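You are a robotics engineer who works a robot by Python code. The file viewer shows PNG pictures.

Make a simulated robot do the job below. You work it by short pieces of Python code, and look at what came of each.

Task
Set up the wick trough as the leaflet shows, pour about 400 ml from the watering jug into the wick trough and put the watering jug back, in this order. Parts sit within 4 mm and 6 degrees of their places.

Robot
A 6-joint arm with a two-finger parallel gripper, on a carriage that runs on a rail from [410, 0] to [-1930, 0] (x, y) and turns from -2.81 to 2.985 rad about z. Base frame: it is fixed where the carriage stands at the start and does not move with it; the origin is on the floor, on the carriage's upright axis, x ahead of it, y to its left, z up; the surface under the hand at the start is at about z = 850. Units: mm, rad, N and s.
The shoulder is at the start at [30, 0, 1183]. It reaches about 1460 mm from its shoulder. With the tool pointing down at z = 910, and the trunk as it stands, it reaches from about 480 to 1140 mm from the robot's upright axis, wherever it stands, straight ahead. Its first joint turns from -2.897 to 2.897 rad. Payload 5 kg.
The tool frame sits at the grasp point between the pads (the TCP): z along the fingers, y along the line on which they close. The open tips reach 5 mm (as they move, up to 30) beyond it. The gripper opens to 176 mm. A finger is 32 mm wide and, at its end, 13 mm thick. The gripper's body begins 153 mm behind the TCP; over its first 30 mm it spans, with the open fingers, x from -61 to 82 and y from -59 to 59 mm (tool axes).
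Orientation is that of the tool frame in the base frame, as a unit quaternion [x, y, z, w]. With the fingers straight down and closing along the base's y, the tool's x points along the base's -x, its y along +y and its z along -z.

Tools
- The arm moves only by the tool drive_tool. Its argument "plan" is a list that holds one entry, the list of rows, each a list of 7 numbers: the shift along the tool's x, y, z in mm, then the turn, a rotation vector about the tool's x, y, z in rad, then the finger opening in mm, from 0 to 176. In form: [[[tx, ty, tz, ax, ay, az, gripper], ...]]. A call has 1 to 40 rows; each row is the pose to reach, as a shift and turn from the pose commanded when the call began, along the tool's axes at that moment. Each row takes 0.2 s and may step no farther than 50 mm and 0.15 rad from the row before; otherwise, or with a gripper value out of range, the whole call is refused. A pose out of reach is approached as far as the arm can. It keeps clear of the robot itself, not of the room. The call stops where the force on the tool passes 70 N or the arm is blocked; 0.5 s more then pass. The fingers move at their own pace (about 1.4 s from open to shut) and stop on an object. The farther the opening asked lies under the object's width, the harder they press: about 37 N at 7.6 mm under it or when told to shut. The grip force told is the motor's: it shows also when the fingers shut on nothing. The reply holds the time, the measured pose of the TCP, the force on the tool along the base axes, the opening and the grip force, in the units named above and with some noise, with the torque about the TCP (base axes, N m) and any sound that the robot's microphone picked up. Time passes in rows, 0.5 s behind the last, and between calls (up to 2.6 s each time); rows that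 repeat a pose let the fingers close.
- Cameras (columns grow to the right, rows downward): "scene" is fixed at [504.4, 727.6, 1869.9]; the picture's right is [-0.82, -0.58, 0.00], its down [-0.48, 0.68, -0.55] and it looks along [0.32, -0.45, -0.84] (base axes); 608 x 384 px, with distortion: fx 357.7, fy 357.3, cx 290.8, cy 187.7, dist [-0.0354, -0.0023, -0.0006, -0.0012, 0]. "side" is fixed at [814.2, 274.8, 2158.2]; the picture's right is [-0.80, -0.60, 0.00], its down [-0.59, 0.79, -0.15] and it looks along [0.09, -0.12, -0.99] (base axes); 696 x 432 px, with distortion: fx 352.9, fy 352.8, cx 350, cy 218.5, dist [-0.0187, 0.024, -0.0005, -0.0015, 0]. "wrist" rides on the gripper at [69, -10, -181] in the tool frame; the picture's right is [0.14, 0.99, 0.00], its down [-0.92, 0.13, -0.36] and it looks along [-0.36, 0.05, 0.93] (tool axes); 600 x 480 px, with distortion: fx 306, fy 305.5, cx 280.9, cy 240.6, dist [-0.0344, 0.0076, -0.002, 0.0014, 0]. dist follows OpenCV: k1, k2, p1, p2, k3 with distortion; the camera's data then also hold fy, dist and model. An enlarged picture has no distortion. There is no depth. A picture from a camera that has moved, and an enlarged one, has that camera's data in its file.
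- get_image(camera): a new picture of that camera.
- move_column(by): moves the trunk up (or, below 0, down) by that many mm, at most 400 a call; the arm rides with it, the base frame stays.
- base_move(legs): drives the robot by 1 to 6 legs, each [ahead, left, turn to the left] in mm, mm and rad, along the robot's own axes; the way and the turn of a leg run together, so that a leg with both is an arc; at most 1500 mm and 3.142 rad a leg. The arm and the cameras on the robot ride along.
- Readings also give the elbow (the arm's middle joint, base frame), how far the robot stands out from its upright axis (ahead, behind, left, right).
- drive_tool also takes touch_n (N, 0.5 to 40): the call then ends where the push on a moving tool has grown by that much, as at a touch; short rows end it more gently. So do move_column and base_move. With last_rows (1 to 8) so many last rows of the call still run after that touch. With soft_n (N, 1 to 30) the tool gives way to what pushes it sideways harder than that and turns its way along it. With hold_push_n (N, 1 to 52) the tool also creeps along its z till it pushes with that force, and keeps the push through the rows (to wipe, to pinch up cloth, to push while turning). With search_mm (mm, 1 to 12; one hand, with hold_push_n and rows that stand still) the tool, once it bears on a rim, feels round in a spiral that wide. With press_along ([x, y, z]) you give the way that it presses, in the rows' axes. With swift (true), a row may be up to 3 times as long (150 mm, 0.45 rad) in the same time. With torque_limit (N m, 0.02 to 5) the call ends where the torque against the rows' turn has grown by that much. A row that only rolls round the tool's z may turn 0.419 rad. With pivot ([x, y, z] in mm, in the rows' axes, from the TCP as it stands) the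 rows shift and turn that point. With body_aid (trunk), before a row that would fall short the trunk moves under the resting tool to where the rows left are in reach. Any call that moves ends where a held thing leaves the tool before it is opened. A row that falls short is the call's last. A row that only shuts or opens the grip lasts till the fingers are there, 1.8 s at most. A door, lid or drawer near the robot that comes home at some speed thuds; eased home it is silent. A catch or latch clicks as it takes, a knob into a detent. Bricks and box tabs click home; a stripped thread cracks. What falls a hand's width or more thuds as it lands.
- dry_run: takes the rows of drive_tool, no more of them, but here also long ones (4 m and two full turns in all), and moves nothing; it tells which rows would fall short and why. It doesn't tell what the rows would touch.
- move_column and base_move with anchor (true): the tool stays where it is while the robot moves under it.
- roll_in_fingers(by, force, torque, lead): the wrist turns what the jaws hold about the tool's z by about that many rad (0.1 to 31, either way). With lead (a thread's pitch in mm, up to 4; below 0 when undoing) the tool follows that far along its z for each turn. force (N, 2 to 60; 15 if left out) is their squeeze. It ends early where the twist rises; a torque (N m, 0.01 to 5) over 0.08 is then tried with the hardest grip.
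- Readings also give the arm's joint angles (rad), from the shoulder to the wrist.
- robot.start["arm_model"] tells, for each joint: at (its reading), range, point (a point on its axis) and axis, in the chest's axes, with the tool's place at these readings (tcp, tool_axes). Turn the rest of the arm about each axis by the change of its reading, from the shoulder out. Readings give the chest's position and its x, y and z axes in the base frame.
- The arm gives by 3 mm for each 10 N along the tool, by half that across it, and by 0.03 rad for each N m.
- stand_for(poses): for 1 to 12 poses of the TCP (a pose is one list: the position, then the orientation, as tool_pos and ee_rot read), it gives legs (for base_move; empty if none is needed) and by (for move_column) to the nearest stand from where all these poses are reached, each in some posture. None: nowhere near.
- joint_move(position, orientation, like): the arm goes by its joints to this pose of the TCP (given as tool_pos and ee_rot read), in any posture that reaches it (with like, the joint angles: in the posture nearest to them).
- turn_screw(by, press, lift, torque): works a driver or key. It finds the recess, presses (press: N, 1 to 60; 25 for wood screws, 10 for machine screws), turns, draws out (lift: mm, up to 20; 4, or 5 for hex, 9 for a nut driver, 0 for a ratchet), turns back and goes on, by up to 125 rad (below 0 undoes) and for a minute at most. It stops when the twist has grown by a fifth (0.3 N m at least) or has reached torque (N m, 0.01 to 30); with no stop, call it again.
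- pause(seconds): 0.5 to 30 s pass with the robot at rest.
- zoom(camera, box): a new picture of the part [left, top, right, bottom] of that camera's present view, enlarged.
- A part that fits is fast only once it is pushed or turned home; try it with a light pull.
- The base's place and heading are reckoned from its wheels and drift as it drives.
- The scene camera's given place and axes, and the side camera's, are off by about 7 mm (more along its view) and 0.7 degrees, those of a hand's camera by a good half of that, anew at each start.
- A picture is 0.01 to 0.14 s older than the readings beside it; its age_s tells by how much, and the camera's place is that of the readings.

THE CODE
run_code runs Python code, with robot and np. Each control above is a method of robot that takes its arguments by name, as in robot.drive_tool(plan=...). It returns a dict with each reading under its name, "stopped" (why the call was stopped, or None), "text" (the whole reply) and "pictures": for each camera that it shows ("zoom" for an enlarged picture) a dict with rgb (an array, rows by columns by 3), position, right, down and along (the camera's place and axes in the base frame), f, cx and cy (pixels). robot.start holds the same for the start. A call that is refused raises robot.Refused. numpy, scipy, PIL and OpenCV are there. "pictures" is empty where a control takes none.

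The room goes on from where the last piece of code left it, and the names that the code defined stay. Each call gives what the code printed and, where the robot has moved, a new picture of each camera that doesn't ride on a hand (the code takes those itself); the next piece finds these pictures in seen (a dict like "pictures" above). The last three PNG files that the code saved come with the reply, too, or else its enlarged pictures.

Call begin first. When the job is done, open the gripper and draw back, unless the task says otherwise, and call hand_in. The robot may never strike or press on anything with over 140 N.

Request:
begin()

```text
The code runs in /workdir/runs/start0.
clock: 0.0
tool_pos: [724.6, -211.5, 1286.4]
ee_rot: [-0.001, 1.0, 0.0, -0.001]
contact_force: [-0.9, -0.5, 0.2]
ft_torque: [-0.02, 0.06, 0.0]
opening: 176.0
grip_force: 0.0
joint angles: [0.295, 0.372, 0.0, 1.623, 0.0, 1.147, -0.295]
elbow: [297.8, -79.1, 1771.9]
trunk travel left (down, up): [-150.0, 200.0]
robot x, y, heading: [-2.6, -0.5, 0.0]
stands out: [785.0, 2160.0, 348.0, 330.0]
chest position: [0.7, -0.4, 1182.6]
chest axes: [[1.0, 0.0, 0.0], [0.0, 1.0, 0.0], [0.0, 0.0, 1.0]]
at 0 s; pictures: scene, side
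```

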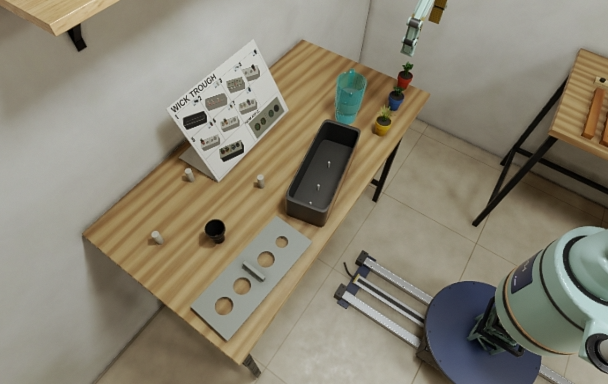

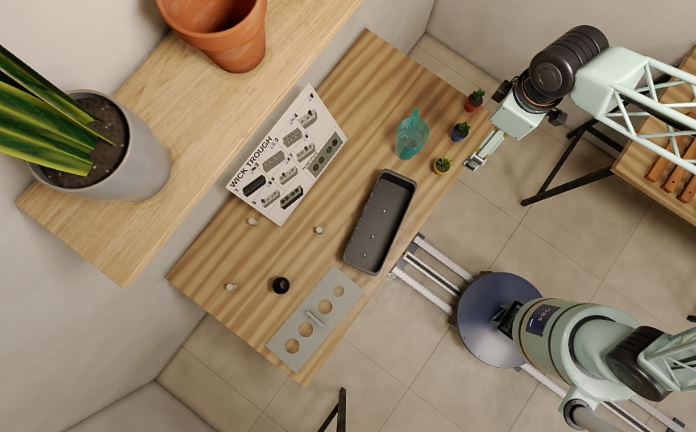

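```python
print(robot.start.keys())
print(robot.start['arm_model'])
from PIL import Image
def save(p,name):
    Image.fromarray(np.asarray(p['rgb']).astype(np.uint8)).save(name)
z=robot.zoom(camera='scene',box=[160,35,300,185]); print({k:v for k,v in z['pictures']['zoom'].items() if k!='rgb'}, z['pictures']['zoom']['rgb'].shape); save(z['pictures']['zoom'],'a.png')
z=robot.zoom(camera='side',box=[220,80,360,230]); save(z['pictures']['zoom'],'b.png')
z=robot.get_image(camera='wrist'); save(z['pictures']['wrist'],'c.png')
print({k:v for k,v in z['pictures']['wrist'].items() if k!='rgb'})
```

```text
dict_keys(['stopped', 'text', 'clock', 'tool_pos', 'ee_rot', 'contact_force', 'ft_torque', 'opening', 'grip_force', 'joint angles', 'elbow', 'trunk travel left (down, up)', 'robot x, y, heading', 'stands out', 'chest position', 'chest axes', 'pictures', 'arm_model'])
{'at': [0.29409, 0.37193, 0.0, 1.62351, 0.0, 1.14616, -0.29426], 'range': [[-2.86234, 2.86234], [-1.46608, 2.05949], [0.0, 0.0], [0.03491, 2.56563], [-2.86234, 2.86234], [-2.00713, 2.00713], [-3.00197, 3.00197]], 'point': [[30.0, 0.0, -178.0], [30.0, 0.0, 0.0], [97.8, -20.5, 181.6], [296.1, -80.6, 588.8], [445.1, -125.7, 567.8], [724.1, -210.2, 436.0], [724.0, -210.2, 366.0]], 'axis': [[0.0, 0.0, -1.0], [0.2899, 0.9571, 0.0], [0.0, 0.0, 0.0], [0.2899, 0.9571, 0.0], [0.872, -0.2642, -0.4121], [0.2899, 0.9571, 0.0], [-0.0001, 0.0, -1.0]], 'slides': [False, False, False, False, False, False, False], 'tcp': [724.0, -210.3, 103.0], 'tool_axes': [[-1.0, -0.0001, 0.0001], [-0.0001, 1.0, 0.0], [-0.0001, 0.0, -1.0]]}
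{'position': array([ 504.4,  727.6, 1869.9]), 'right': array([-0.8153, -0.579 ,  0.    ]), 'down': array([-0.4842,  0.6818, -0.5484]), 'along': array([ 0.3175, -0.4471, -0.8362]), 'f': 905.0, 'cx': 459.1, 'cy': 390.6, 'age_s': 0.056} (384, 608, 3)
{'position': array([ 654.5, -220.5, 1467.8]), 'right': array([-0.1392,  0.9903,  0.002 ]), 'down': array([0.9229, 0.129 , 0.3629]), 'along': array([ 0.3591,  0.0523, -0.9319]), 'f': 306.0, 'cx': 280.9, 'cy': 240.6, 'fy': 305.5, 'dist': array([-0.0344,  0.0076, -0.002 ,  0.0014,  0.    ]), 'model': 'radial', 'age_s': 0.033}
at 0 s; pictures: a.png, b.png, c.png
```

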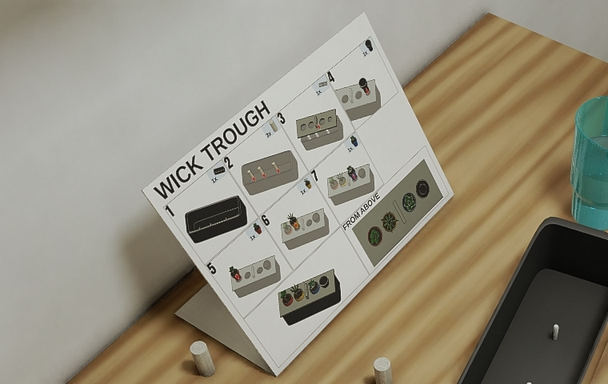

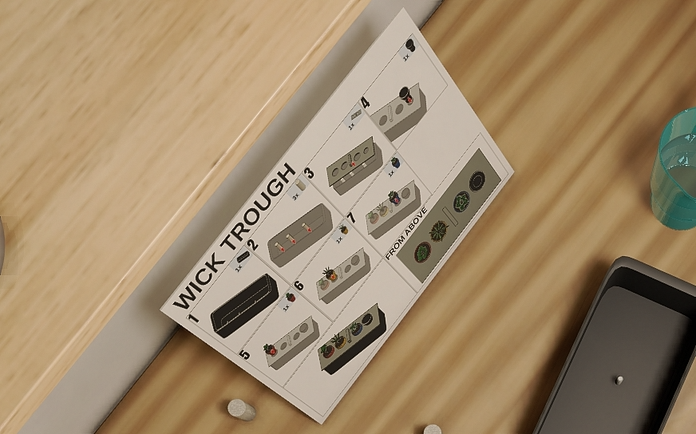

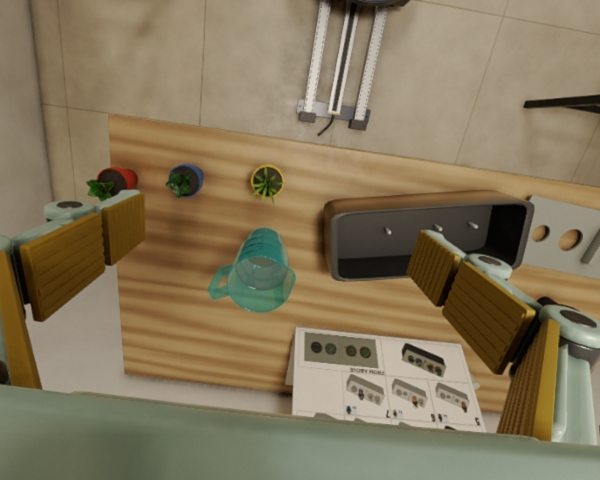

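```python
import cv2
from scipy.spatial.transform import Rotation as R
def zm(cam,box,name=None):
    z=robot.zoom(camera=cam,box=[float(b) for b in box])['pictures']['zoom']
    if name: save(z,name)
    return z
a=zm('scene',[170,85,240,135]);b=zm('scene',[215,45,285,105]);c=zm('scene',[180,115,260,180]);d=zm('scene',[225,85,295,145])
im=np.vstack([np.hstack([a['rgb'],b['rgb']]),np.hstack([c['rgb'],d['rgb']])])
Image.fromarray(im).save('a.png')
print([x['f'] for x in (a,b,c,d)])
a=zm('wrist',[285,315,485,440],'b.png')
```

```text
[2718.4, 2259.4, 2103.3, 2275.9]
at 0 s; pictures: a.png, b.png
```

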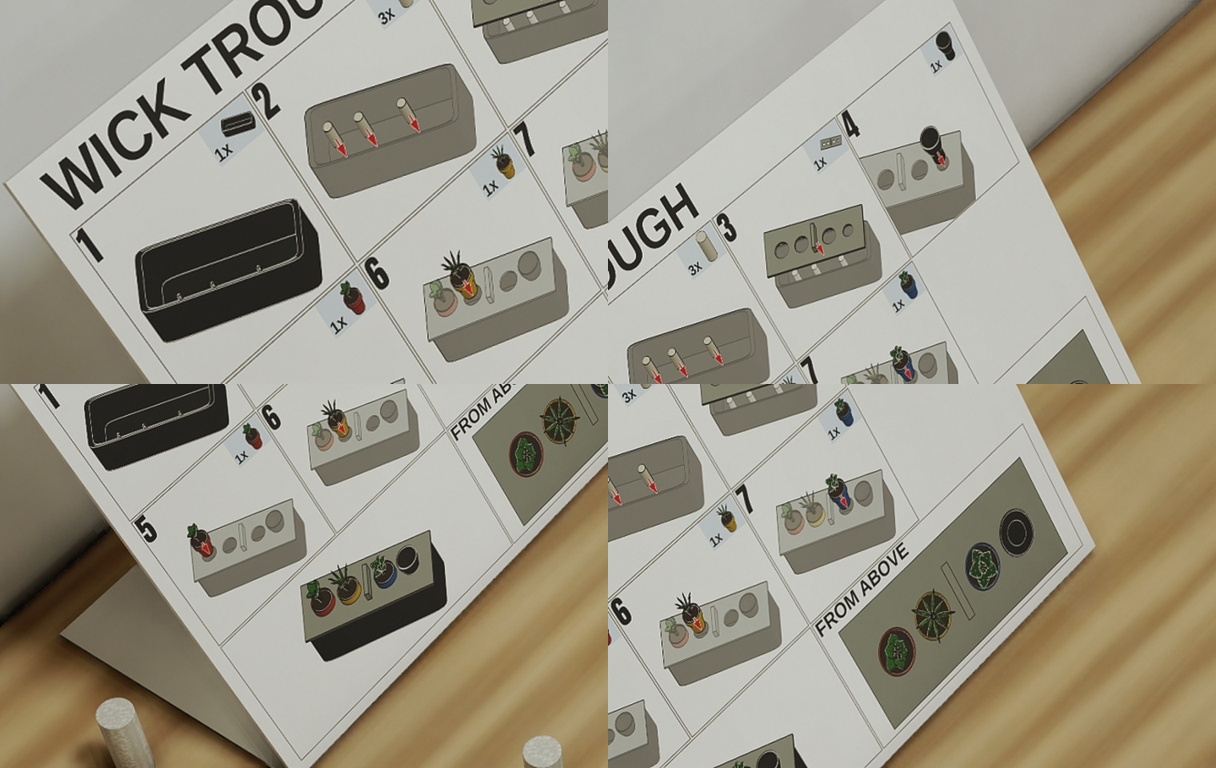

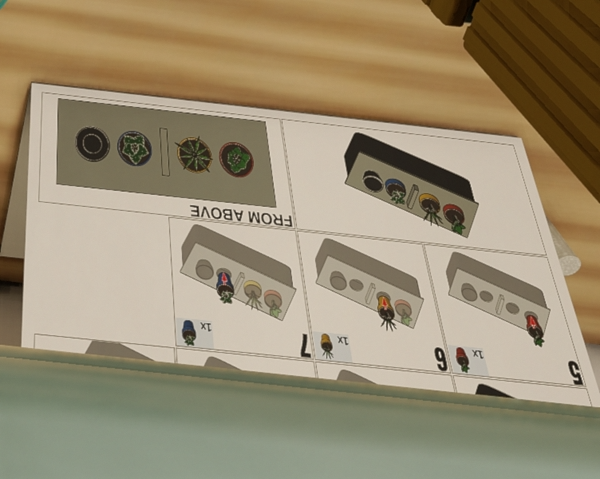

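```python
def grid(ims,name,cols=2):
    ims=[i['rgb'] if isinstance(i,dict) else i for i in ims]
    h=max(i.shape[0] for i in ims); w=max(i.shape[1] for i in ims)
    rows=(len(ims)+cols-1)//cols
    out=np.zeros((h*rows,w*cols,3),np.uint8)
    for k,i in enumerate(ims):
        r,c=divmod(k,cols); out[r*h:r*h+i.shape[0],c*w:c*w+i.shape[1]]=i
    Image.fromarray(out).save(name)
S={}
S['trough']=zm('scene',[270,110,380,235]);S['lid']=zm('scene',[180,210,320,345]);S['wicks']=zm('scene',[140,160,280,250]);S['jug']=zm('scene',[320,55,430,140])
grid(list(S.values()),'a.png')
T={}
T['trough']=zm('side',[330,160,430,285]);T['lid']=zm('side',[255,260,375,380]);T['wicks']=zm('side',[215,205,340,305]);T['jug']=zm('side',[385,80,495,185])
grid(list(T.values()),'b.png')
W={}
W['trough']=zm('wrist',[315,160,545,320]);W['pots']=zm('wrist',[80,140,200,230]);W['pots2']=zm('wrist',[160,140,300,230]);W['jug']=zm('wrist',[195,220,315,320])
grid(list(W.values()),'c.png')
```

```text
at 0 s; pictures: a.png, b.png, c.png
```

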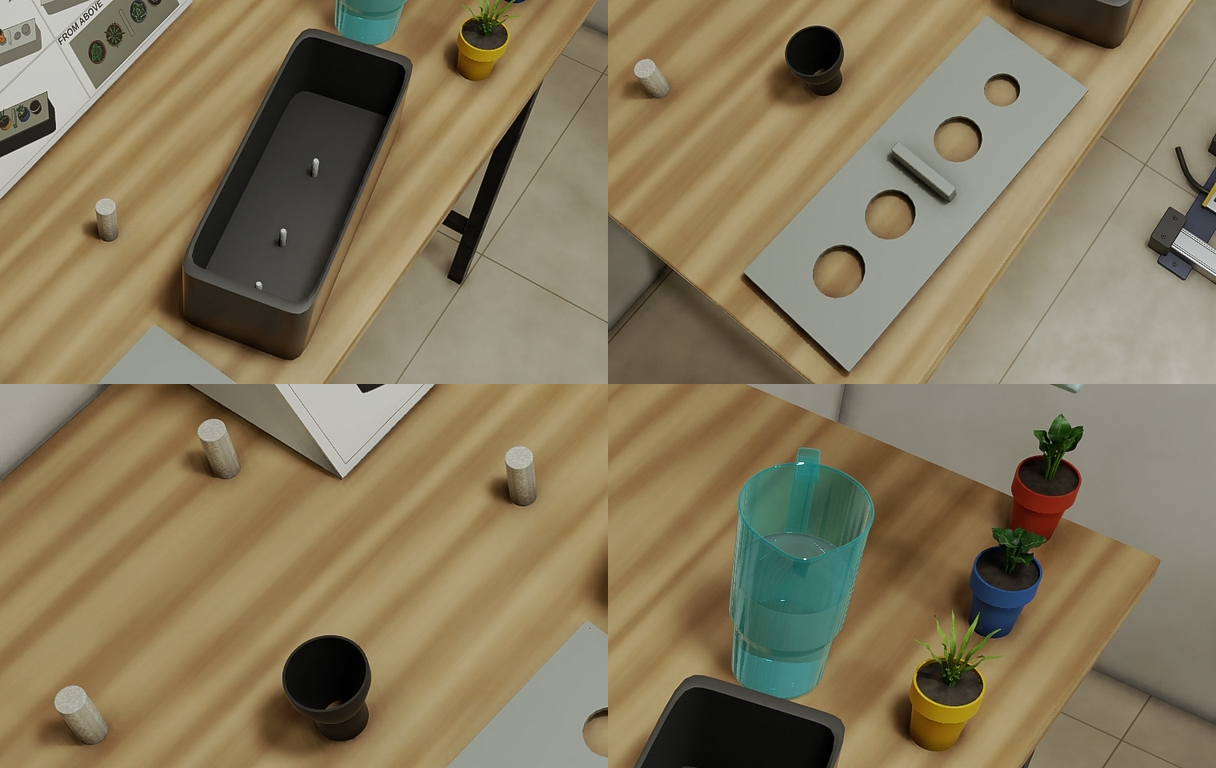

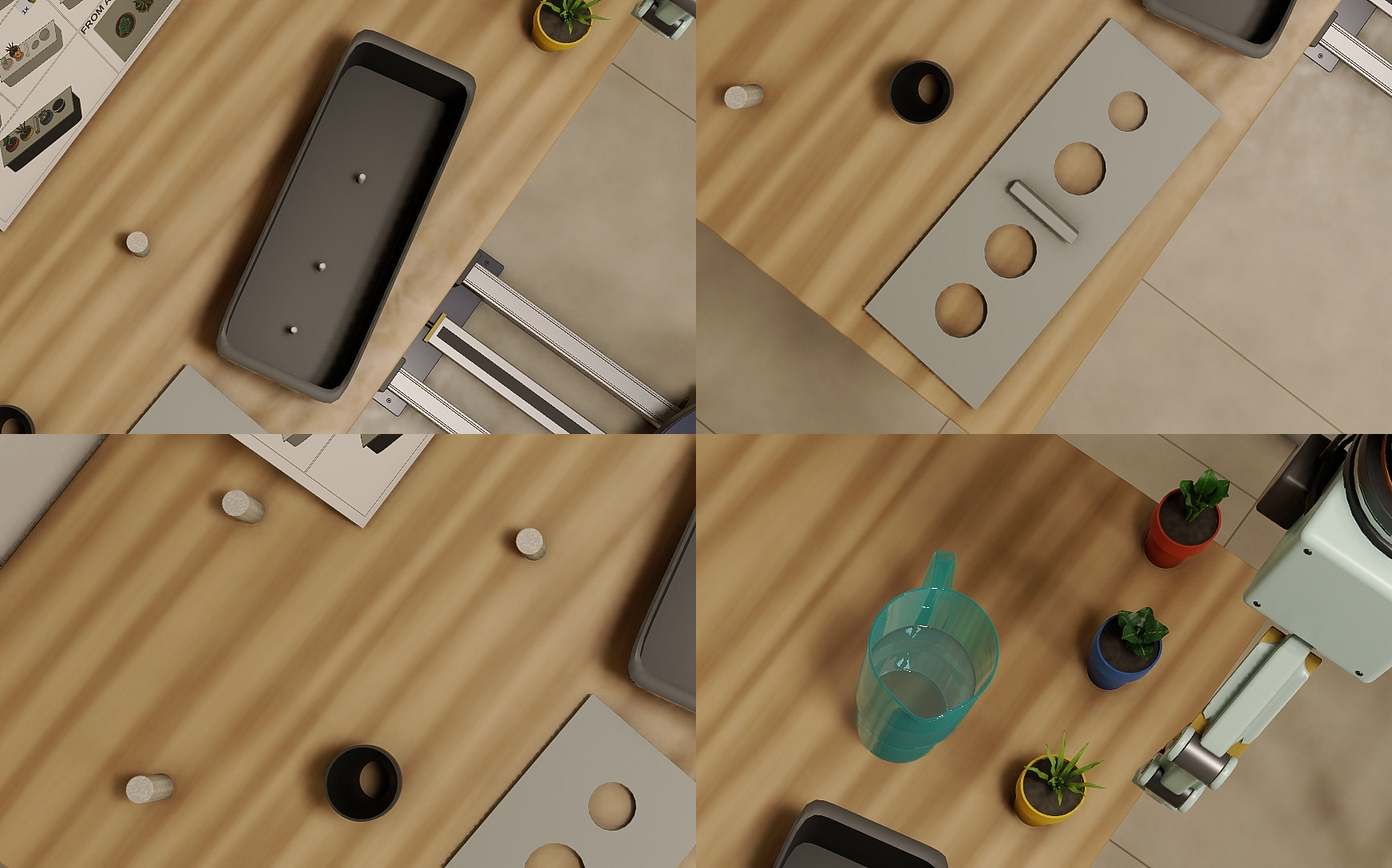

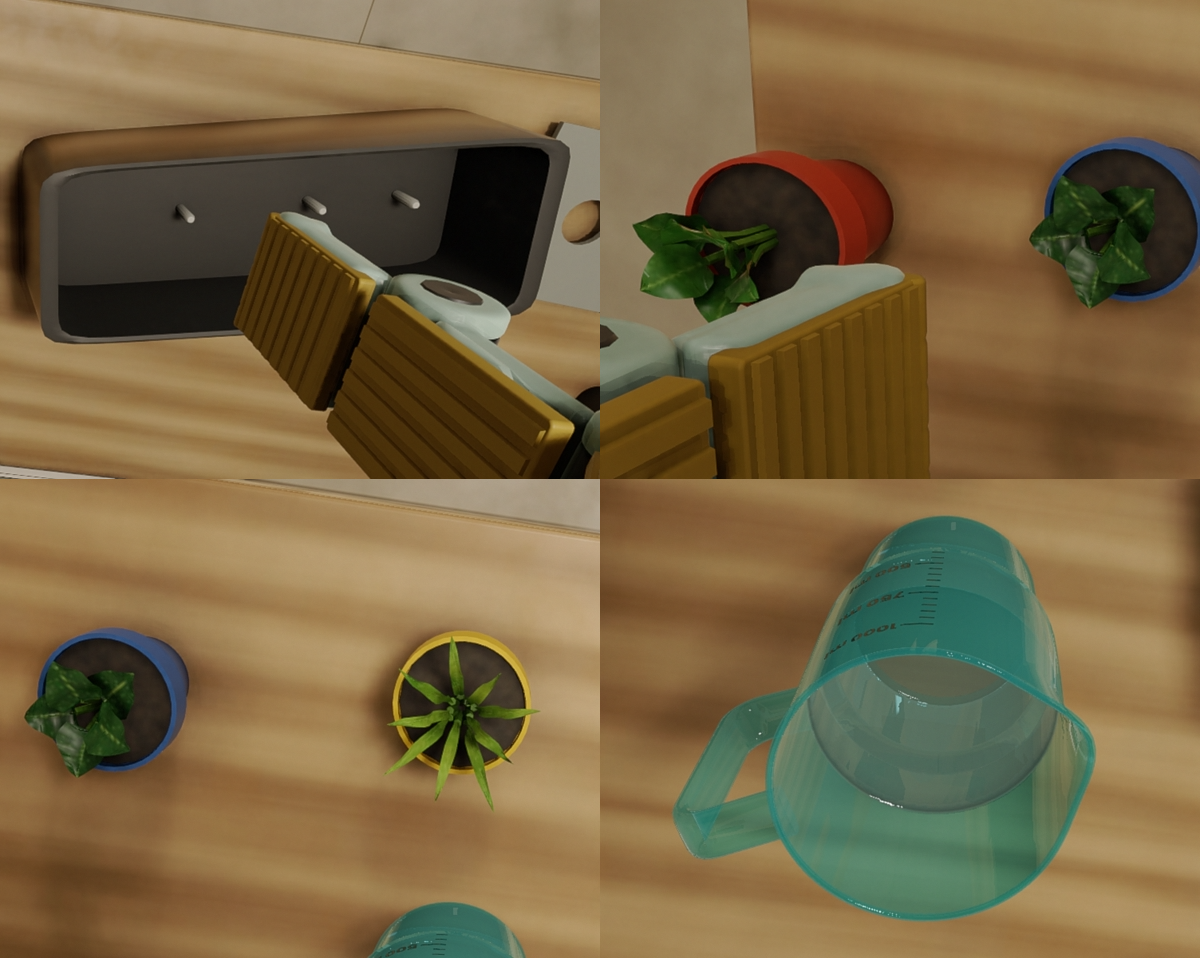

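```python
np.set_printoptions(precision=3,suppress=True,linewidth=150)
def ray(p,u,v):
    if p.get('dist') is not None:
        K=np.array([[p['f'],0,p['cx']],[0,p.get('fy',p['f']),p['cy']],[0,0,1.]])
        x,y=cv2.undistortPoints(np.array([[[u,v]]],float),K,np.array(p['dist'],float))[0,0]
    else:
        x=(u-p['cx'])/p['f'];y=(v-p['cy'])/p.get('fy',p['f'])
    d=x*np.array(p['right'])+y*np.array(p['down'])+np.array(p['along'])
    return np.array(p['position'],float),d/np.linalg.norm(d)
def atz(p,u,v,z):
    o,d=ray(p,u,v); return o+d*(z-o[2])/d[2]
def tri(obs):
    A=np.zeros((3,3));b=np.zeros(3);rs=[]
    for p,u,v in obs:
        o,d=ray(p,u,v);M=np.eye(3)-np.outer(d,d);A+=M;b+=M@o;rs.append((o,M))
    X=np.linalg.solve(A,b)
    return X,[round(float(np.linalg.norm(M@(X-o))),2) for o,M in rs]
def proj(p,X):
    X=np.atleast_2d(X)-np.array(p['position'])
    c=np.stack([X@np.array(p['right']),X@np.array(p['down']),X@np.array(p['along'])],1)
    x=c[:,0]/c[:,2];y=c[:,1]/c[:,2]
    if p.get('dist') is not None:
        k1,k2,p1,p2,k3=p['dist'];r2=x*x+y*y;g=1+k1*r2+k2*r2**2+k3*r2**3
        x,y=x*g+2*p1*x*y+p2*(r2+2*x*x),y*g+p1*(r2+2*y*y)+2*p2*x*y
    return np.stack([p['f']*x+p['cx'],p.get('fy',p['f'])*y+p['cy']],1)
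print('peg1',tri([(S['trough'],316,160),(T['trough'],361,178),(W['trough'],190,219)]))
print('peg2',tri([(S['trough'],283,230),(T['trough'],321,267),(W['trough'],322,210)]))
print('peg3',tri([(S['trough'],259,285),(T['trough'],293,330),(W['trough'],414,204)]))
print('wickA',tri([(S['wicks'],520,456-384),(T['wicks'],529,540-434)]))
print('wickB',tri([(S['wicks'],213,428-384),(T['wicks'],235,502-434)]))
print('wickC',tri([(S['wicks'],71,697-384),(T['wicks'],139,789-434)]))
print('funnel',tri([(S['wicks'],326,673-384),(T['wicks'],363,783-434)]))
for n,a,b in [('l1',(987,15),(1111,18)),('l2',(1087,90),(1222,111)),('l3',(848,370),(976,407)),('l4',(745,275),(864,309)),('h1',(1002,89),(1128,111)),('h2',(958,138),(1080,168)),('h3',(890,214),(1010,251)),('h4',(839,271),(960,310))]:
    print(n,tri([(S['lid'],a[0]-608,a[1]),(T['lid'],b[0]-696,b[1])]))
print('yellow',tri([(S['jug'],948-608,681-384),(T['jug'],1053-696,784-434),(W['pots2'],463,703-480)]))
print('blue',tri([(S['jug'],1007-608,568-384),(T['jug'],1128-696,644-434),(W['pots2'],106,703-480)]))
print('red',tri([(S['jug'],1048-608,475-384),(T['jug'],1189-696,517-434)]))
print('spout',tri([(S['jug'],807-608,564-384),(T['jug'],926-696,720-434),(W['jug'],1093-600,747-480)]))
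print('handle',tri([(S['jug'],809-608,449-384),(T['jug'],945-696,552-434),(W['jug'],685-600,835-480)]))
print('leaflet top',atz(robot.start['pictures']['scene'],220,181,850),atz(robot.start['pictures']['scene'],288,112,850), tri([(robot.start['pictures']['scene'],167,110),(robot.start['pictures']['side'],225,187)]),tri([(robot.start['pictures']['scene'],253,39),(robot.start['pictures']['side'],309,83)]))
print('shelf',tri([(robot.start['pictures']['scene'],57,35),(robot.start['pictures']['side'],123,286)]))
for uv in [(83,236),(240,364),(431,93),(302,40)]: print(atz(robot.start['pictures']['scene'],*uv,850))
```

```text
peg1 (array([838.723,  28.006, 874.434]), [3.54, 8.82, 5.85])
peg2 (array([816.608, 130.635, 875.403]), [3.64, 9.25, 6.18])
peg3 (array([800.876, 202.305, 873.906]), [5.09, 10.11, 6.01])
wickA (array([995.507, 217.518, 869.686]), [1.92, 1.92])
wickB (array([1216.052,  340.874,  870.79 ]), [1.67, 1.67])
wickC (array([1129.485,  575.344,  869.533]), [1.11, 1.11])
funnel (array([981.309, 458.38 , 889.128]), [0.76, 0.76])
l1 (array([876.522, 289.494, 829.545]), [2.19, 2.19])
l2 (array([728.17 , 297.778, 821.681]), [1.4, 1.4])
l3 (array([754.355, 679.378, 818.254]), [0.7, 0.7])
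l4 (array([902.346, 672.372, 816.245]), [2.02, 2.02])
h1 (array([805.969, 355.103, 828.055]), [1.63, 1.63])
h2 (array([811.059, 430.063, 827.155]), [1.62, 1.62])
h3 (array([818.545, 538.055, 824.438]), [1.51, 1.51])
h4 (array([823.836, 613.769, 822.897]), [1.63, 1.63])
yellow (array([ 765.709, -235.305,  900.507]), [2.15, 10.95, 9.06])
blue (array([ 787.116, -390.232,  895.123]), [1.28, 8.06, 7.57])
red (array([ 815.759, -542.255,  881.602]), [1.41, 1.41])
spout (array([ 885.71 , -168.834, 1019.225]), [7.19, 9.66, 5.8])
handle (array([ 960.608, -311.641,  995.038]), [2.58, 7.84, 6.64])
leaflet top [1107.085  301.323  850.   ] [1108.734 -104.356  850.   ] (array([1281.887,  295.683, 1084.037]), [2.31, 2.31]) (array([1282.901, -133.212, 1091.568]), [0.22, 0.22])
shelf (array([1113.966,  527.031, 1533.608]), [3.62, 3.62])
[1321.514  712.493  850.   ]
[681.605 705.239 850.   ]
[ 688.205 -541.947  850.   ]
[1330.944 -528.112  850.   ]
at 0 s; pictures: none, as the robot has not moved
```

```python
R0=R.from_matrix(np.array([[-1,0,0],[0,1,0],[0,0,-1.]]).T)
def Rz(a): return R.from_euler('z',a,degrees=True)
def Rx(a): return R.from_euler('x',a,degrees=True)
def Ry(a): return R.from_euler('y',a,degrees=True)
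def down(yaw): return Rz(yaw)*R0
def P(pos,rot): return [float(x) for x in pos]+[float(x) for x in rot.as_quat()]
poses=[P([1216,341,890],down(0)),P([1130,575,890],down(0)),P([1130,575,980],down(0)),P([800,200,900],down(0)),P([815,-542,900],down(0)),P([740,100,1200],down(0))]
r=robot.stand_for(poses=poses);print(r['text'])
r=robot.pause(seconds=1);print(r['text']);print(r)
```

```text
legs: [[374.8, 0.1, 0.0]]
by: 0.0
clock: 1.0
tool_pos: [724.6, -211.6, 1286.4]
ee_rot: [-0.001, 1.0, 0.0, -0.001]
contact_force: [0.1, -0.7, -0.6]
mean force: [-0.06, 0.14, -0.02]
ft_torque: [0.02, -0.05, -0.02]
opening: 176.0
grip_force: 0.0
joint angles: [0.295, 0.372, 0.0, 1.623, 0.0, 1.147, -0.295]
elbow: [297.8, -79.1, 1771.9]
trunk travel left (down, up): [-150.0, 200.0]
robot x, y, heading: [-2.6, -0.5, 0.0]
stands out: [785.0, 2160.0, 348.0, 330.0]
chest position: [0.7, -0.4, 1182.6]
chest axes: [[1.0, 0.0, 0.0], [0.0, 1.0, 0.0], [0.0, 0.0, 1.0]]
{'stopped': None, 'text': 'clock: 1.0\ntool_pos: [724.6, -211.6, 1286.4]\nee_rot: [-0.001, 1.0, 0.0, -0.001]\ncontact_force: [0.1, -0.7, -0.6]\nmean force: [-0.06, 0.14, -0.02]\nft_torque: [0.02, -0.05, -0.02]\nopening: 176.0\ngrip_force: 0.0\njoint angles: [0.295, 0.372, 0.0, 1.623, 0.0, 1.147, -0.295]\nelbow: [297.8, -79.1, 1771.9]\ntrunk travel left (down, up): [-150.0, 200.0]\nrobot x, y, heading: [-2.6, -0.5, 0.0]\nstands out: [785.0, 2160.0, 348.0, 330.0]\nchest position: [0.7, -0.4, 1182.6]\nchest axes: [[1.0, 0.0, 0.0], [0.0, 1.0, 0.0], [0.0, 0.0, 1.0]]', 'clock': 1.0, 'tool_pos': [724.6, -211.6, 1286.4], 'ee_rot': [-0.001, 1.0, 0.0, -0.001], 'contact_force': [0.1, -0.7, -0.6], 'mean force': [-0.06, 0.14, -0.02], 'ft_torque': [0.02, -0.05, -0.02], 'opening': 176.0, 'grip_force': 0.0, 'joint angles': [0.295, 0.372, 0.0, 1.623, 0.0,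 1.147, -0.295], 'elbow': [297.8, -79.1, 1771.9], 'trunk travel left (down, up)': [-150.0, 200.0], 'robot x, y, heading': [-2.6, -0.5, 0.0], 'stands out': [785.0, 2160.0, 348.0, 330.0], 'chest position': [0.7, -0.4, 1182.6], 'chest axes': [[1.0, 0.0, 0.0], [0.0, 1.0, 0.0], [0.0, 0.0, 1.0]], 'pictures': {}}
at 1 s; pictures: scene, side
```

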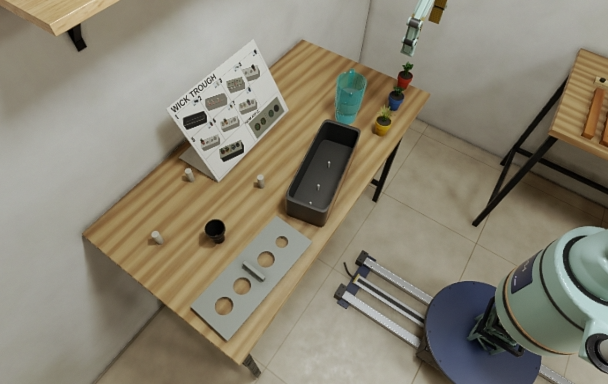

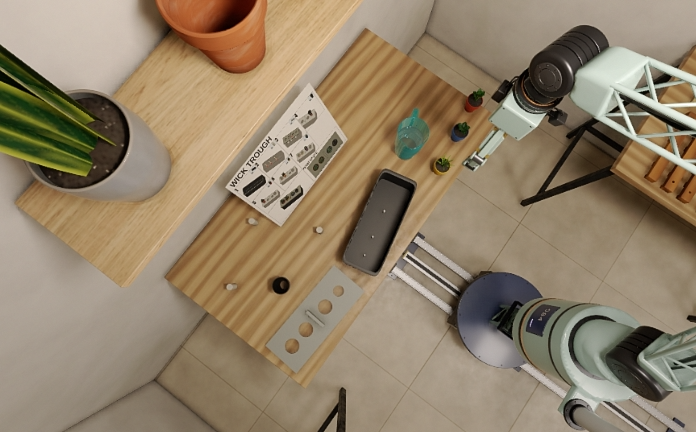

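```python
ST={'r':r,'grip':176.}
LOG=[]
def upd(r):
    ST['r']=r; return r
def cur():
    r=ST['r']; return np.array(r['tool_pos'],float),R.from_quat(r['ee_rot'])
def brief(r=None):
    r=r or ST['r']
    p=np.array(r['tool_pos']);q=R.from_quat(r['ee_rot'])
    e=(q*R0.inv()).as_euler('xyz',degrees=True)
    print('t',r['clock'],'pos',p,'rpy',e.round(2),'F',r['contact_force'],'mF',r.get('mean force'),'T',r['ft_torque'],'open',r['opening'],'gf',r['grip_force'],'stop',r['stopped'])
    extra=[l for l in r['text'].split('\n') if l.split(':')[0] not in ('clock','tool_pos','ee_rot','contact_force','mean force','ft_torque','opening','grip_force','joint angles','elbow','trunk travel left (down, up)','robot x, y, heading','stands out','chest position','chest axes')]
    if extra: print('   >>',extra)
r=upd(robot.base_move(legs=[[210,0,0]]));print(r['text'])
def rows_to(p0,q0,p1,q1,grip,step=25,astep=0.08,smooth=True):
    d=q0.inv().apply(np.array(p1,float)-p0); w=(q0.inv()*q1).as_rotvec()
    n=max(1,int(np.ceil(max(np.linalg.norm(d)/step,np.linalg.norm(w)/astep))))
    if smooth and n>=2:
        # trapezoid profile
        k=min(3,n//2+1)
        v=[min(1,(i+1)/(k+0.0),(n+k-1-i)/(k+0.0)) for i in range(n+k-1)]
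        s=np.cumsum(v)/np.sum(v)
    else: s=np.arange(1,n+1)/n
    return [list(map(float,list(d*t)+list(w*t)+[grip])) for t in s]
def dry(p1,q1):
    p0,q0=cur()
    d=q0.inv().apply(np.array(p1,float)-p0); w=(q0.inv()*q1).as_rotvec()
    return robot.dry_run(plan=[[list(map(float,list(d*t)+list(w*t)+[ST['grip']])) for t in np.linspace(0.1,1,10)]])['text']
for p in ([1216,341,890],[1130,575,890],[1130,575,1000],[800,100,890],[740,100,1200],[815,-542,900]):
    print(p,dry(p,down(0)))
```

```text
clock: 2.9
tool_pos: [933.0, -209.9, 1286.2]
ee_rot: [-0.001, 1.0, 0.0, -0.002]
contact_force: [-0.7, -0.3, -0.5]
ft_torque: [0.02, 0.05, 0.02]
opening: 176.0
grip_force: 0.1
joint angles: [0.293, 0.372, 0.0, 1.623, 0.0, 1.147, -0.293]
elbow: [504.0, -81.8, 1772.9]
trunk travel left (down, up): [-150.0, 200.0]
robot x, y, heading: [207.6, -1.1, 0.003]
stands out: [786.0, 2368.0, 347.0, 330.0]
chest position: [208.9, -0.7, 1182.4]
chest axes: [[1.0, 0.0, 0.0], [0.0, 1.0, 0.0], [0.0, 0.0, 1.0]]
[1216, 341, 890] every row is in reach
[1130, 575, 890] every row is in reach
[1130, 575, 1000] every row is in reach
[800, 100, 890] every row is in reach
[740, 100, 1200] would fall short: row 10 (row 10: the arm would meet the robot's body; short by 6.0 mm and 0.0 rad; the last pose is in reach with the trunk moved by 50.0 mm; with body_aid the robot looks for a place from which the rows are in reach)
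[815, -542, 900] every row is in reach
at 3 s; pictures: scene, side
```

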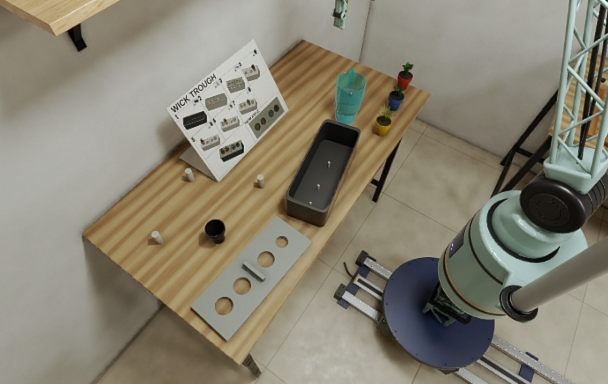

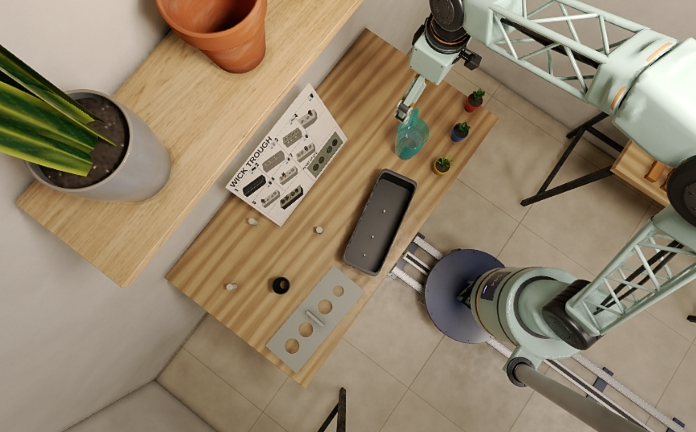

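```python
def drive(rows,**kw):
    r=upd(robot.drive_tool(plan=[rows],**kw)); ST['grip']=rows[-1][6]; return r
def goto(p1,q1=None,grip=None,step=30,astep=0.1,show=False,**kw):
    p0,q0=cur()
    if q1 is None: q1=q0
    if grip is None: grip=ST['grip']
    rows=rows_to(p0,q0,p1,q1,float(grip),step,astep)
    if len(rows)>40:
        pm=(p0+np.array(p1))/2; qm=q0*R.from_rotvec((q0.inv()*q1).as_rotvec()/2)
        r=goto(pm,qm,grip,step,astep,False,**kw)
        if r['stopped']: return r
        return goto(p1,q1,grip,step,astep,show,**kw)
    r=drive(rows,**kw)
    if show or r['stopped']: brief(r)
    return r
def safe(*a,**k):
    r=goto(*a,**k)
    if r['stopped']: raise RuntimeError('stopped: '+str(r['stopped']))
    return r
def rel(d,grip=None,step=10,show=True,**kw):
    p0,q0=cur()
    if grip is None: grip=ST['grip']
    r=drive(rows_to(p0,q0,p0+np.array(d,float),q0,float(grip),step),**kw)
    if show or r['stopped']: brief(r)
    return r
def grip(g,n=1,show=True):
    r=drive([[0,0,0,0,0,0,float(g)]]*n)
    if show: brief(r)
    return r
def wrist(name=None):
    p=robot.get_image(camera='wrist')['pictures']['wrist']
    if name: save(p,name)
    return p
CAL=[]
for pos,yaw in [([880,-50,1180],0),([860,100,1100],0),([900,250,1100],0),([900,150,1100],45),([900,150,1100],90),([900,150,1100],-45),([900,100,1120],-90)]:
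    safe(pos,down(yaw),show=True)
    upd(robot.pause(seconds=0.5))
    CAL.append(wrist())
grid(CAL,'a.png',3)
```

```text
t 5.1 pos [ 879.8  -49.6 1179.1] rpy [-0.23  0.    0.  ] F [-0.7, -0.1, -0.2] mF None T [0.01, 0.0, 0.0] open 176.0 gf 0.1 stop None
   >> ["joints allow a turn about the tool's z of: [2.967, -2.793]"]
t 7.6 pos [ 860.2   99.3 1099.9] rpy [-0.34  0.    0.  ] F [-1.1, -0.3, 0.6] mF None T [0.02, -0.03, -0.01] open 176.0 gf 0.0 stop None
   >> ["joints allow a turn about the tool's z of: [2.793, -3.142]"]
t 10.1 pos [ 901.   251.2 1101.1] rpy [-0.23 -0.34  0.  ] F [-0.4, 0.0, -0.4] mF None T [0.04, 0.01, -0.02] open 176.0 gf 0.1 stop None
   >> ["joints allow a turn about the tool's z of: [2.618, -3.316]"]
t 13.0 pos [ 900.6  151.2 1100. ] rpy [-0.06  0.15 45.03] F [0.7, 0.9, 0.7] mF None T [-0.04, 0.0, 0.0] open 176.0 gf 0.1 stop None
   >> ["joints allow a turn about the tool's z of: [3.491, -2.443]"]
t 15.9 pos [ 899.5  147.4 1099.5] rpy [ 0.16 -0.49 89.92] F [0.6, 0.2, -0.1] mF None T [-0.01, -0.04, 0.02] open 176.0 gf 0.1 stop None
   >> ["joints allow a turn about the tool's z of: [4.363, -1.571]"]
t 22.1 pos [ 899.9  150.7 1099.7] rpy [  0.09  -0.21 -45.03] F [-0.5, -0.3, -0.6] mF None T [-0.01, -0.02, 0.0] open 176.0 gf 0.1 stop None
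   >> ["joints allow a turn about the tool's z of: [1.92, -4.014]"]
t 25.0 pos [ 901.   101.4 1121.4] rpy [ -0.24   0.08 -89.76] F [-0.8, -0.1, -0.7] mF None T [-0.07, -0.02, 0.0] open 176.0 gf 0.1 stop None
   >> ["joints allow a turn about the tool's z of: [1.222, -4.712]"]
at 25 s; pictures: scene, side, a.png
```

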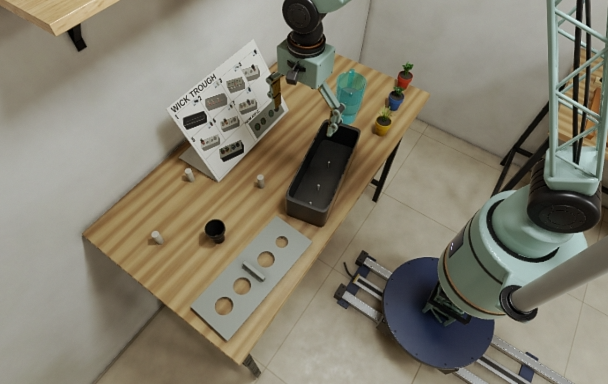

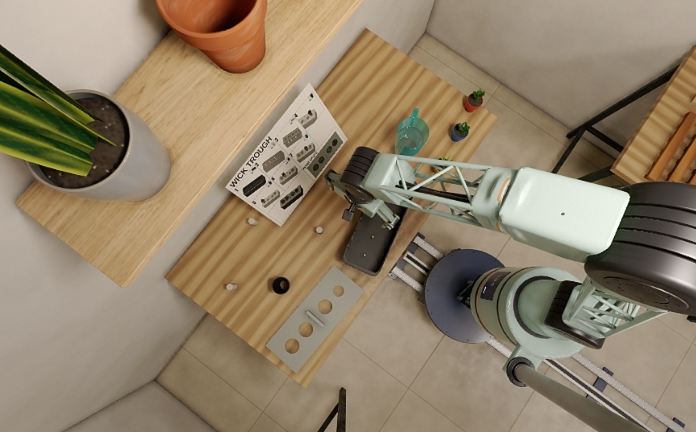

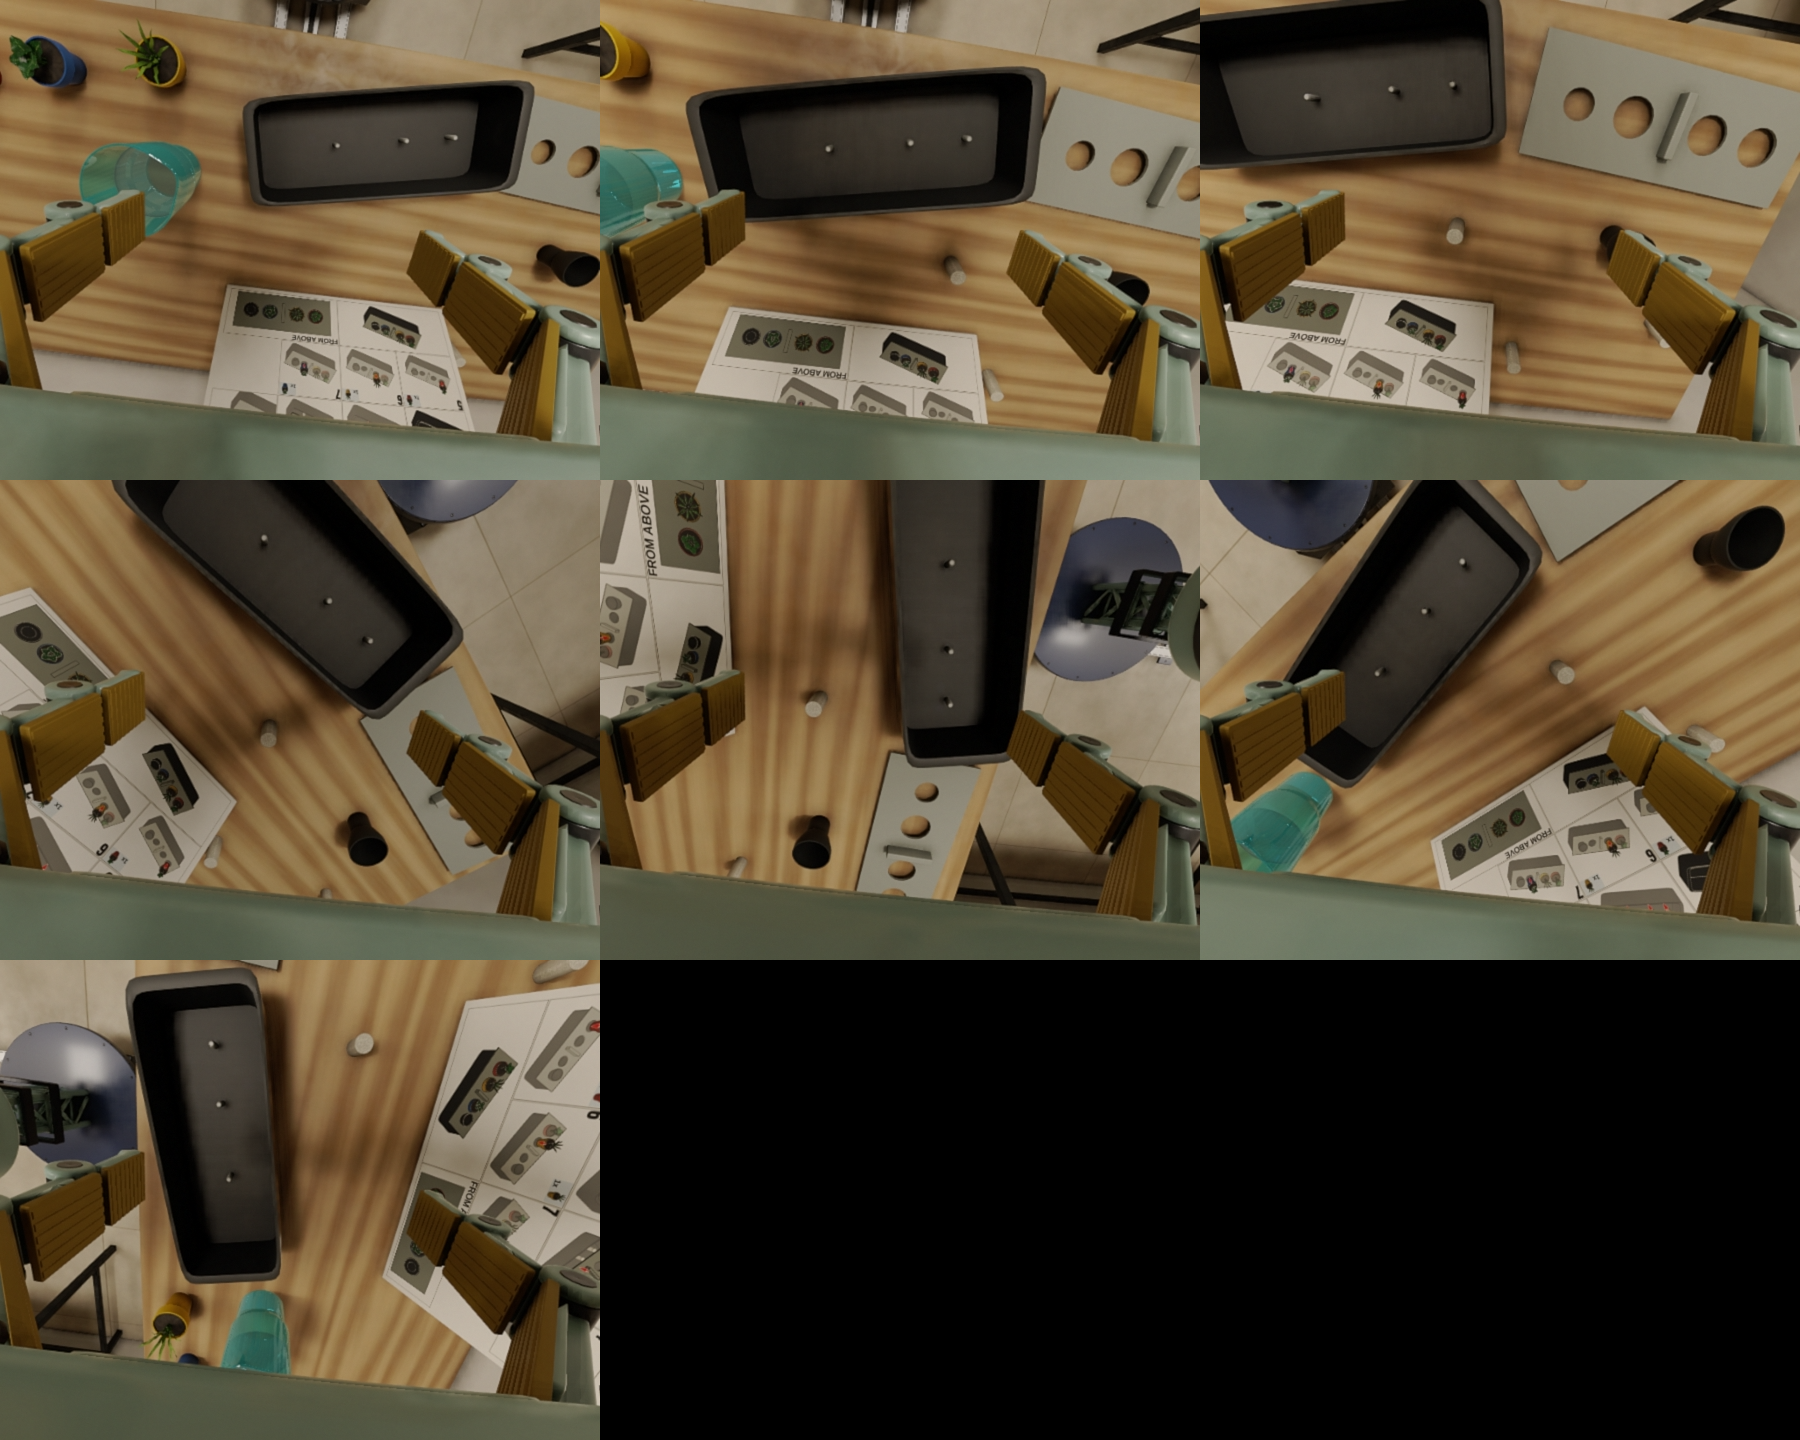

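```python
pg=[[(337,146),(406,141),(455,137)],[(229,149),(310,143),(369,138)],[(107,97),(191,89),(253,85)],[(264,57),(328,121),(370,161)],[(352,83),(350,170),(350,223)],[(177,193),(224,131),(262,82)],[(228,218),(218,144),(211,83)]]
PEG=[]
for k in range(3):
    X,e=tri([(CAL[i],*pg[i][k]) for i in range(7)]);print(X,e);PEG.append(X)
X,e=tri([(CAL[1],357,276),(CAL[2],255,235),(CAL[3],268,259),(CAL[4],214,228),(CAL[5],365,195),(CAL[6],363,84)]);print(X,e);WA=X
def look(X,half=40,base=None,name=None):
    base=base or wrist()
    u,v=proj(base,X)[0]
    hx,hy=half*1.25,half
    u=np.clip(u,hx,600-hx);v=np.clip(v,hy,480-hy)
    return zm('wrist',[u-hx,v-hy,u+hx,v+hy],name)
b=wrist()
L=[look(X,40,b) for X in PEG+[WA]]
grid(L,'a.png')
for l in L: print({k:v for k,v in l.items() if k!='rgb'})
```

```text
[832.704  27.402 877.663] [0.98, 0.3, 1.21, 1.72, 0.45, 0.44, 3.33]
[811.495 128.816 876.64 ] [0.91, 0.84, 1.48, 0.96, 1.42, 0.6, 2.76]
[795.868 201.48  875.085] [1.52, 1.39, 1.17, 0.16, 1.92, 0.7, 2.65]
[981.164 225.752 892.128] [1.25, 1.68, 0.94, 0.49, 0.39, 1.91]
{'position': array([ 891.8,  170.4, 1302. ]), 'right': array([ 0.99 ,  0.142, -0.003]), 'down': array([ 0.133, -0.923,  0.362]), 'along': array([ 0.049, -0.359, -0.932]), 'f': 1818.0, 'cx': 619.2, 'cy': 360.1, 'age_s': 0.021}
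{'position': array([ 891.8,  170.4, 1302. ]), 'right': array([ 0.99 ,  0.142, -0.003]), 'down': array([ 0.133, -0.923,  0.362]), 'along': array([ 0.049, -0.359, -0.932]), 'f': 1802.2, 'cx': 674.2, 'cy': 799.4, 'age_s': 0.021}
{'position': array([ 891.8,  170.4, 1302. ]), 'right': array([ 0.99 ,  0.142, -0.003]), 'down': array([ 0.133, -0.923,  0.362]), 'along': array([ 0.049, -0.359, -0.932]), 'f': 1771.4, 'cx': 716.1, 'cy': 1150.0, 'age_s': 0.021}
{'position': array([ 891.8,  170.4, 1302. ]), 'right': array([ 0.99 ,  0.142, -0.003]), 'down': array([ 0.133, -0.923,  0.362]), 'along': array([ 0.049, -0.359, -0.932]), 'f': 1780.9, 'cx': -176.0, 'cy': 1152.5, 'age_s': 0.021}
at 25 s; pictures: a.png
```

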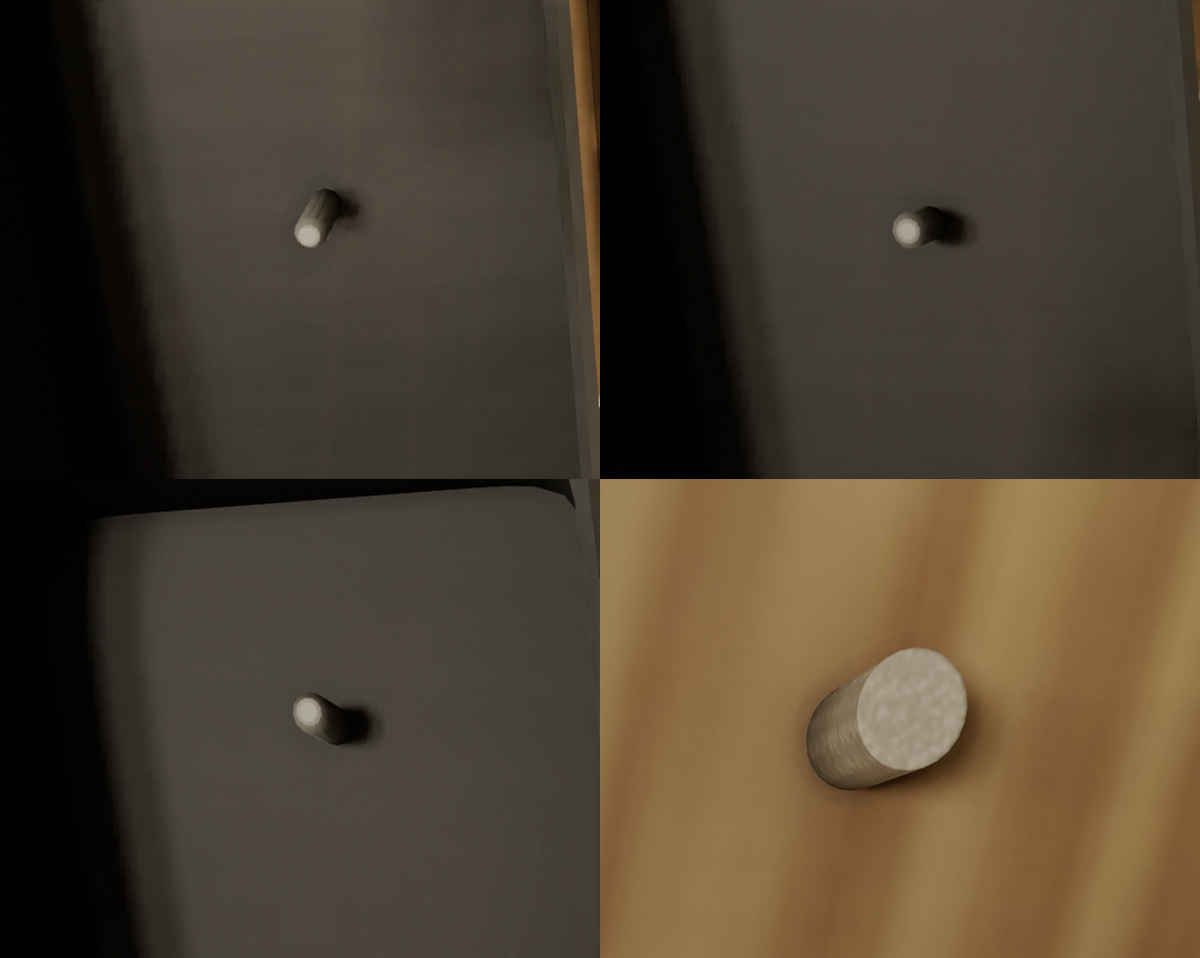

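```python
def det_peg(z,uv0,rad=90):
    g=cv2.GaussianBlur(z['rgb'].astype(np.float32).mean(2),(0,0),1.0)
    yy,xx=np.mgrid[:g.shape[0],:g.shape[1]]
    m=(xx-uv0[0])**2+(yy-uv0[1])**2<rad**2
    gm=np.where(m,g,0);mx=gm.max();iy,ix=np.unravel_index(gm.argmax(),gm.shape)
    n,lab=cv2.connectedComponents((gm>mx*0.90).astype(np.uint8))
    c=lab==lab[iy,ix]
    return xx[c].mean(),yy[c].mean(),c.sum()
def det_wick(z,uv0,rad=130):
    a=cv2.GaussianBlur(z['rgb'].astype(np.float32),(0,0),1.0)
    g=a[...,2]
    yy,xx=np.mgrid[:g.shape[0],:g.shape[1]]
    ref=np.median(g[(xx-uv0[0])**2+(yy-uv0[1])**2<15**2])
    m=((xx-uv0[0])**2+(yy-uv0[1])**2<rad**2)&(g>ref*0.84)
    m=cv2.morphologyEx(m.astype(np.uint8),cv2.MORPH_CLOSE,np.ones((5,5),np.uint8))
    m=cv2.morphologyEx(m,cv2.MORPH_OPEN,cv2.getStructuringElement(cv2.MORPH_ELLIPSE,(21,21)))
    n,lab=cv2.connectedComponents(m)
    l=lab[int(uv0[1]),int(uv0[0])]
    if l==0: return None
    cs,_=cv2.findContours((lab==l).astype(np.uint8),cv2.RETR_EXTERNAL,cv2.CHAIN_APPROX_NONE)
    e=cv2.fitEllipse(max(cs,key=len))
    return e[0][0],e[0][1],e
OBS=[];TH=[]
def collect(vi):
    b=wrist()
    for k,X in enumerate(PEG+[WA]):
        u,v=proj(b,X)[0]
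        if not(20<u<580 and 20<v<380): continue
        z=look(X,40,b);uv=proj(z,X)[0]
        d=det_peg(z,uv,45) if k<3 else det_wick(z,uv)
        if d is None: continue
        OBS.append(dict(v=vi,k=k,p={kk:vv for kk,vv in z.items() if kk!='rgb'},u=d[0],w=d[1],pose=cur()))
        im=z['rgb'].copy()
        if k==3: cv2.ellipse(im,d[2],(255,0,0),1)
        cv2.drawMarker(im,(int(round(d[0])),int(round(d[1]))),(255,0,0),cv2.MARKER_CROSS,8,1)
        im=np.pad(im,((80,80),(80,80),(0,0)))
        TH.append(im[int(d[1]):int(d[1])+160,int(d[0]):int(d[0])+160])
collect(0)
views=[([880,100,1030],down(-90)),([880,130,1060],down(-45)),([880,130,1020],down(0)),([830,130,1150],down(0)),([950,130,1150],down(0)),([880,130,1060],down(45)),([880,160,1030],down(90)),([880,160,1060],down(135)),([880,160,1100],Rx(15)*down(90)),([880,130,1060],Rx(-15)*down(0)),([880,130,1060],Rx(15)*down(0)),([880,130,1060],Ry(-15)*down(0))]
for i,(pos,q) in enumerate(views):
    safe(pos,q);upd(robot.pause(seconds=0.5));collect(i+1)
grid(TH,'a.png',10);print(len(OBS),[(o['v'],o['k']) for o in OBS])
```

```text
51 [(0, 0), (0, 1), (0, 2), (0, 3), (1, 0), (1, 1), (1, 2), (1, 3), (2, 0), (2, 1), (2, 2), (2, 3), (3, 0), (3, 1), (3, 2), (3, 3), (4, 0), (4, 1), (4, 2), (4, 3), (5, 0), (5, 1), (5, 2), (5, 3), (6, 0), (6, 1), (6, 2), (6, 3), (7, 0), (7, 1), (7, 2), (7, 3), (8, 0), (8, 1), (8, 2), (8, 3), (9, 1), (9, 2), (9, 3), (10, 0), (10, 1), (10, 2), (10, 3), (11, 0), (11, 1), (11, 2), (11, 3), (12, 0), (12, 1), (12, 2), (12, 3)]
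at 60 s; pictures: scene, side, a.png
```

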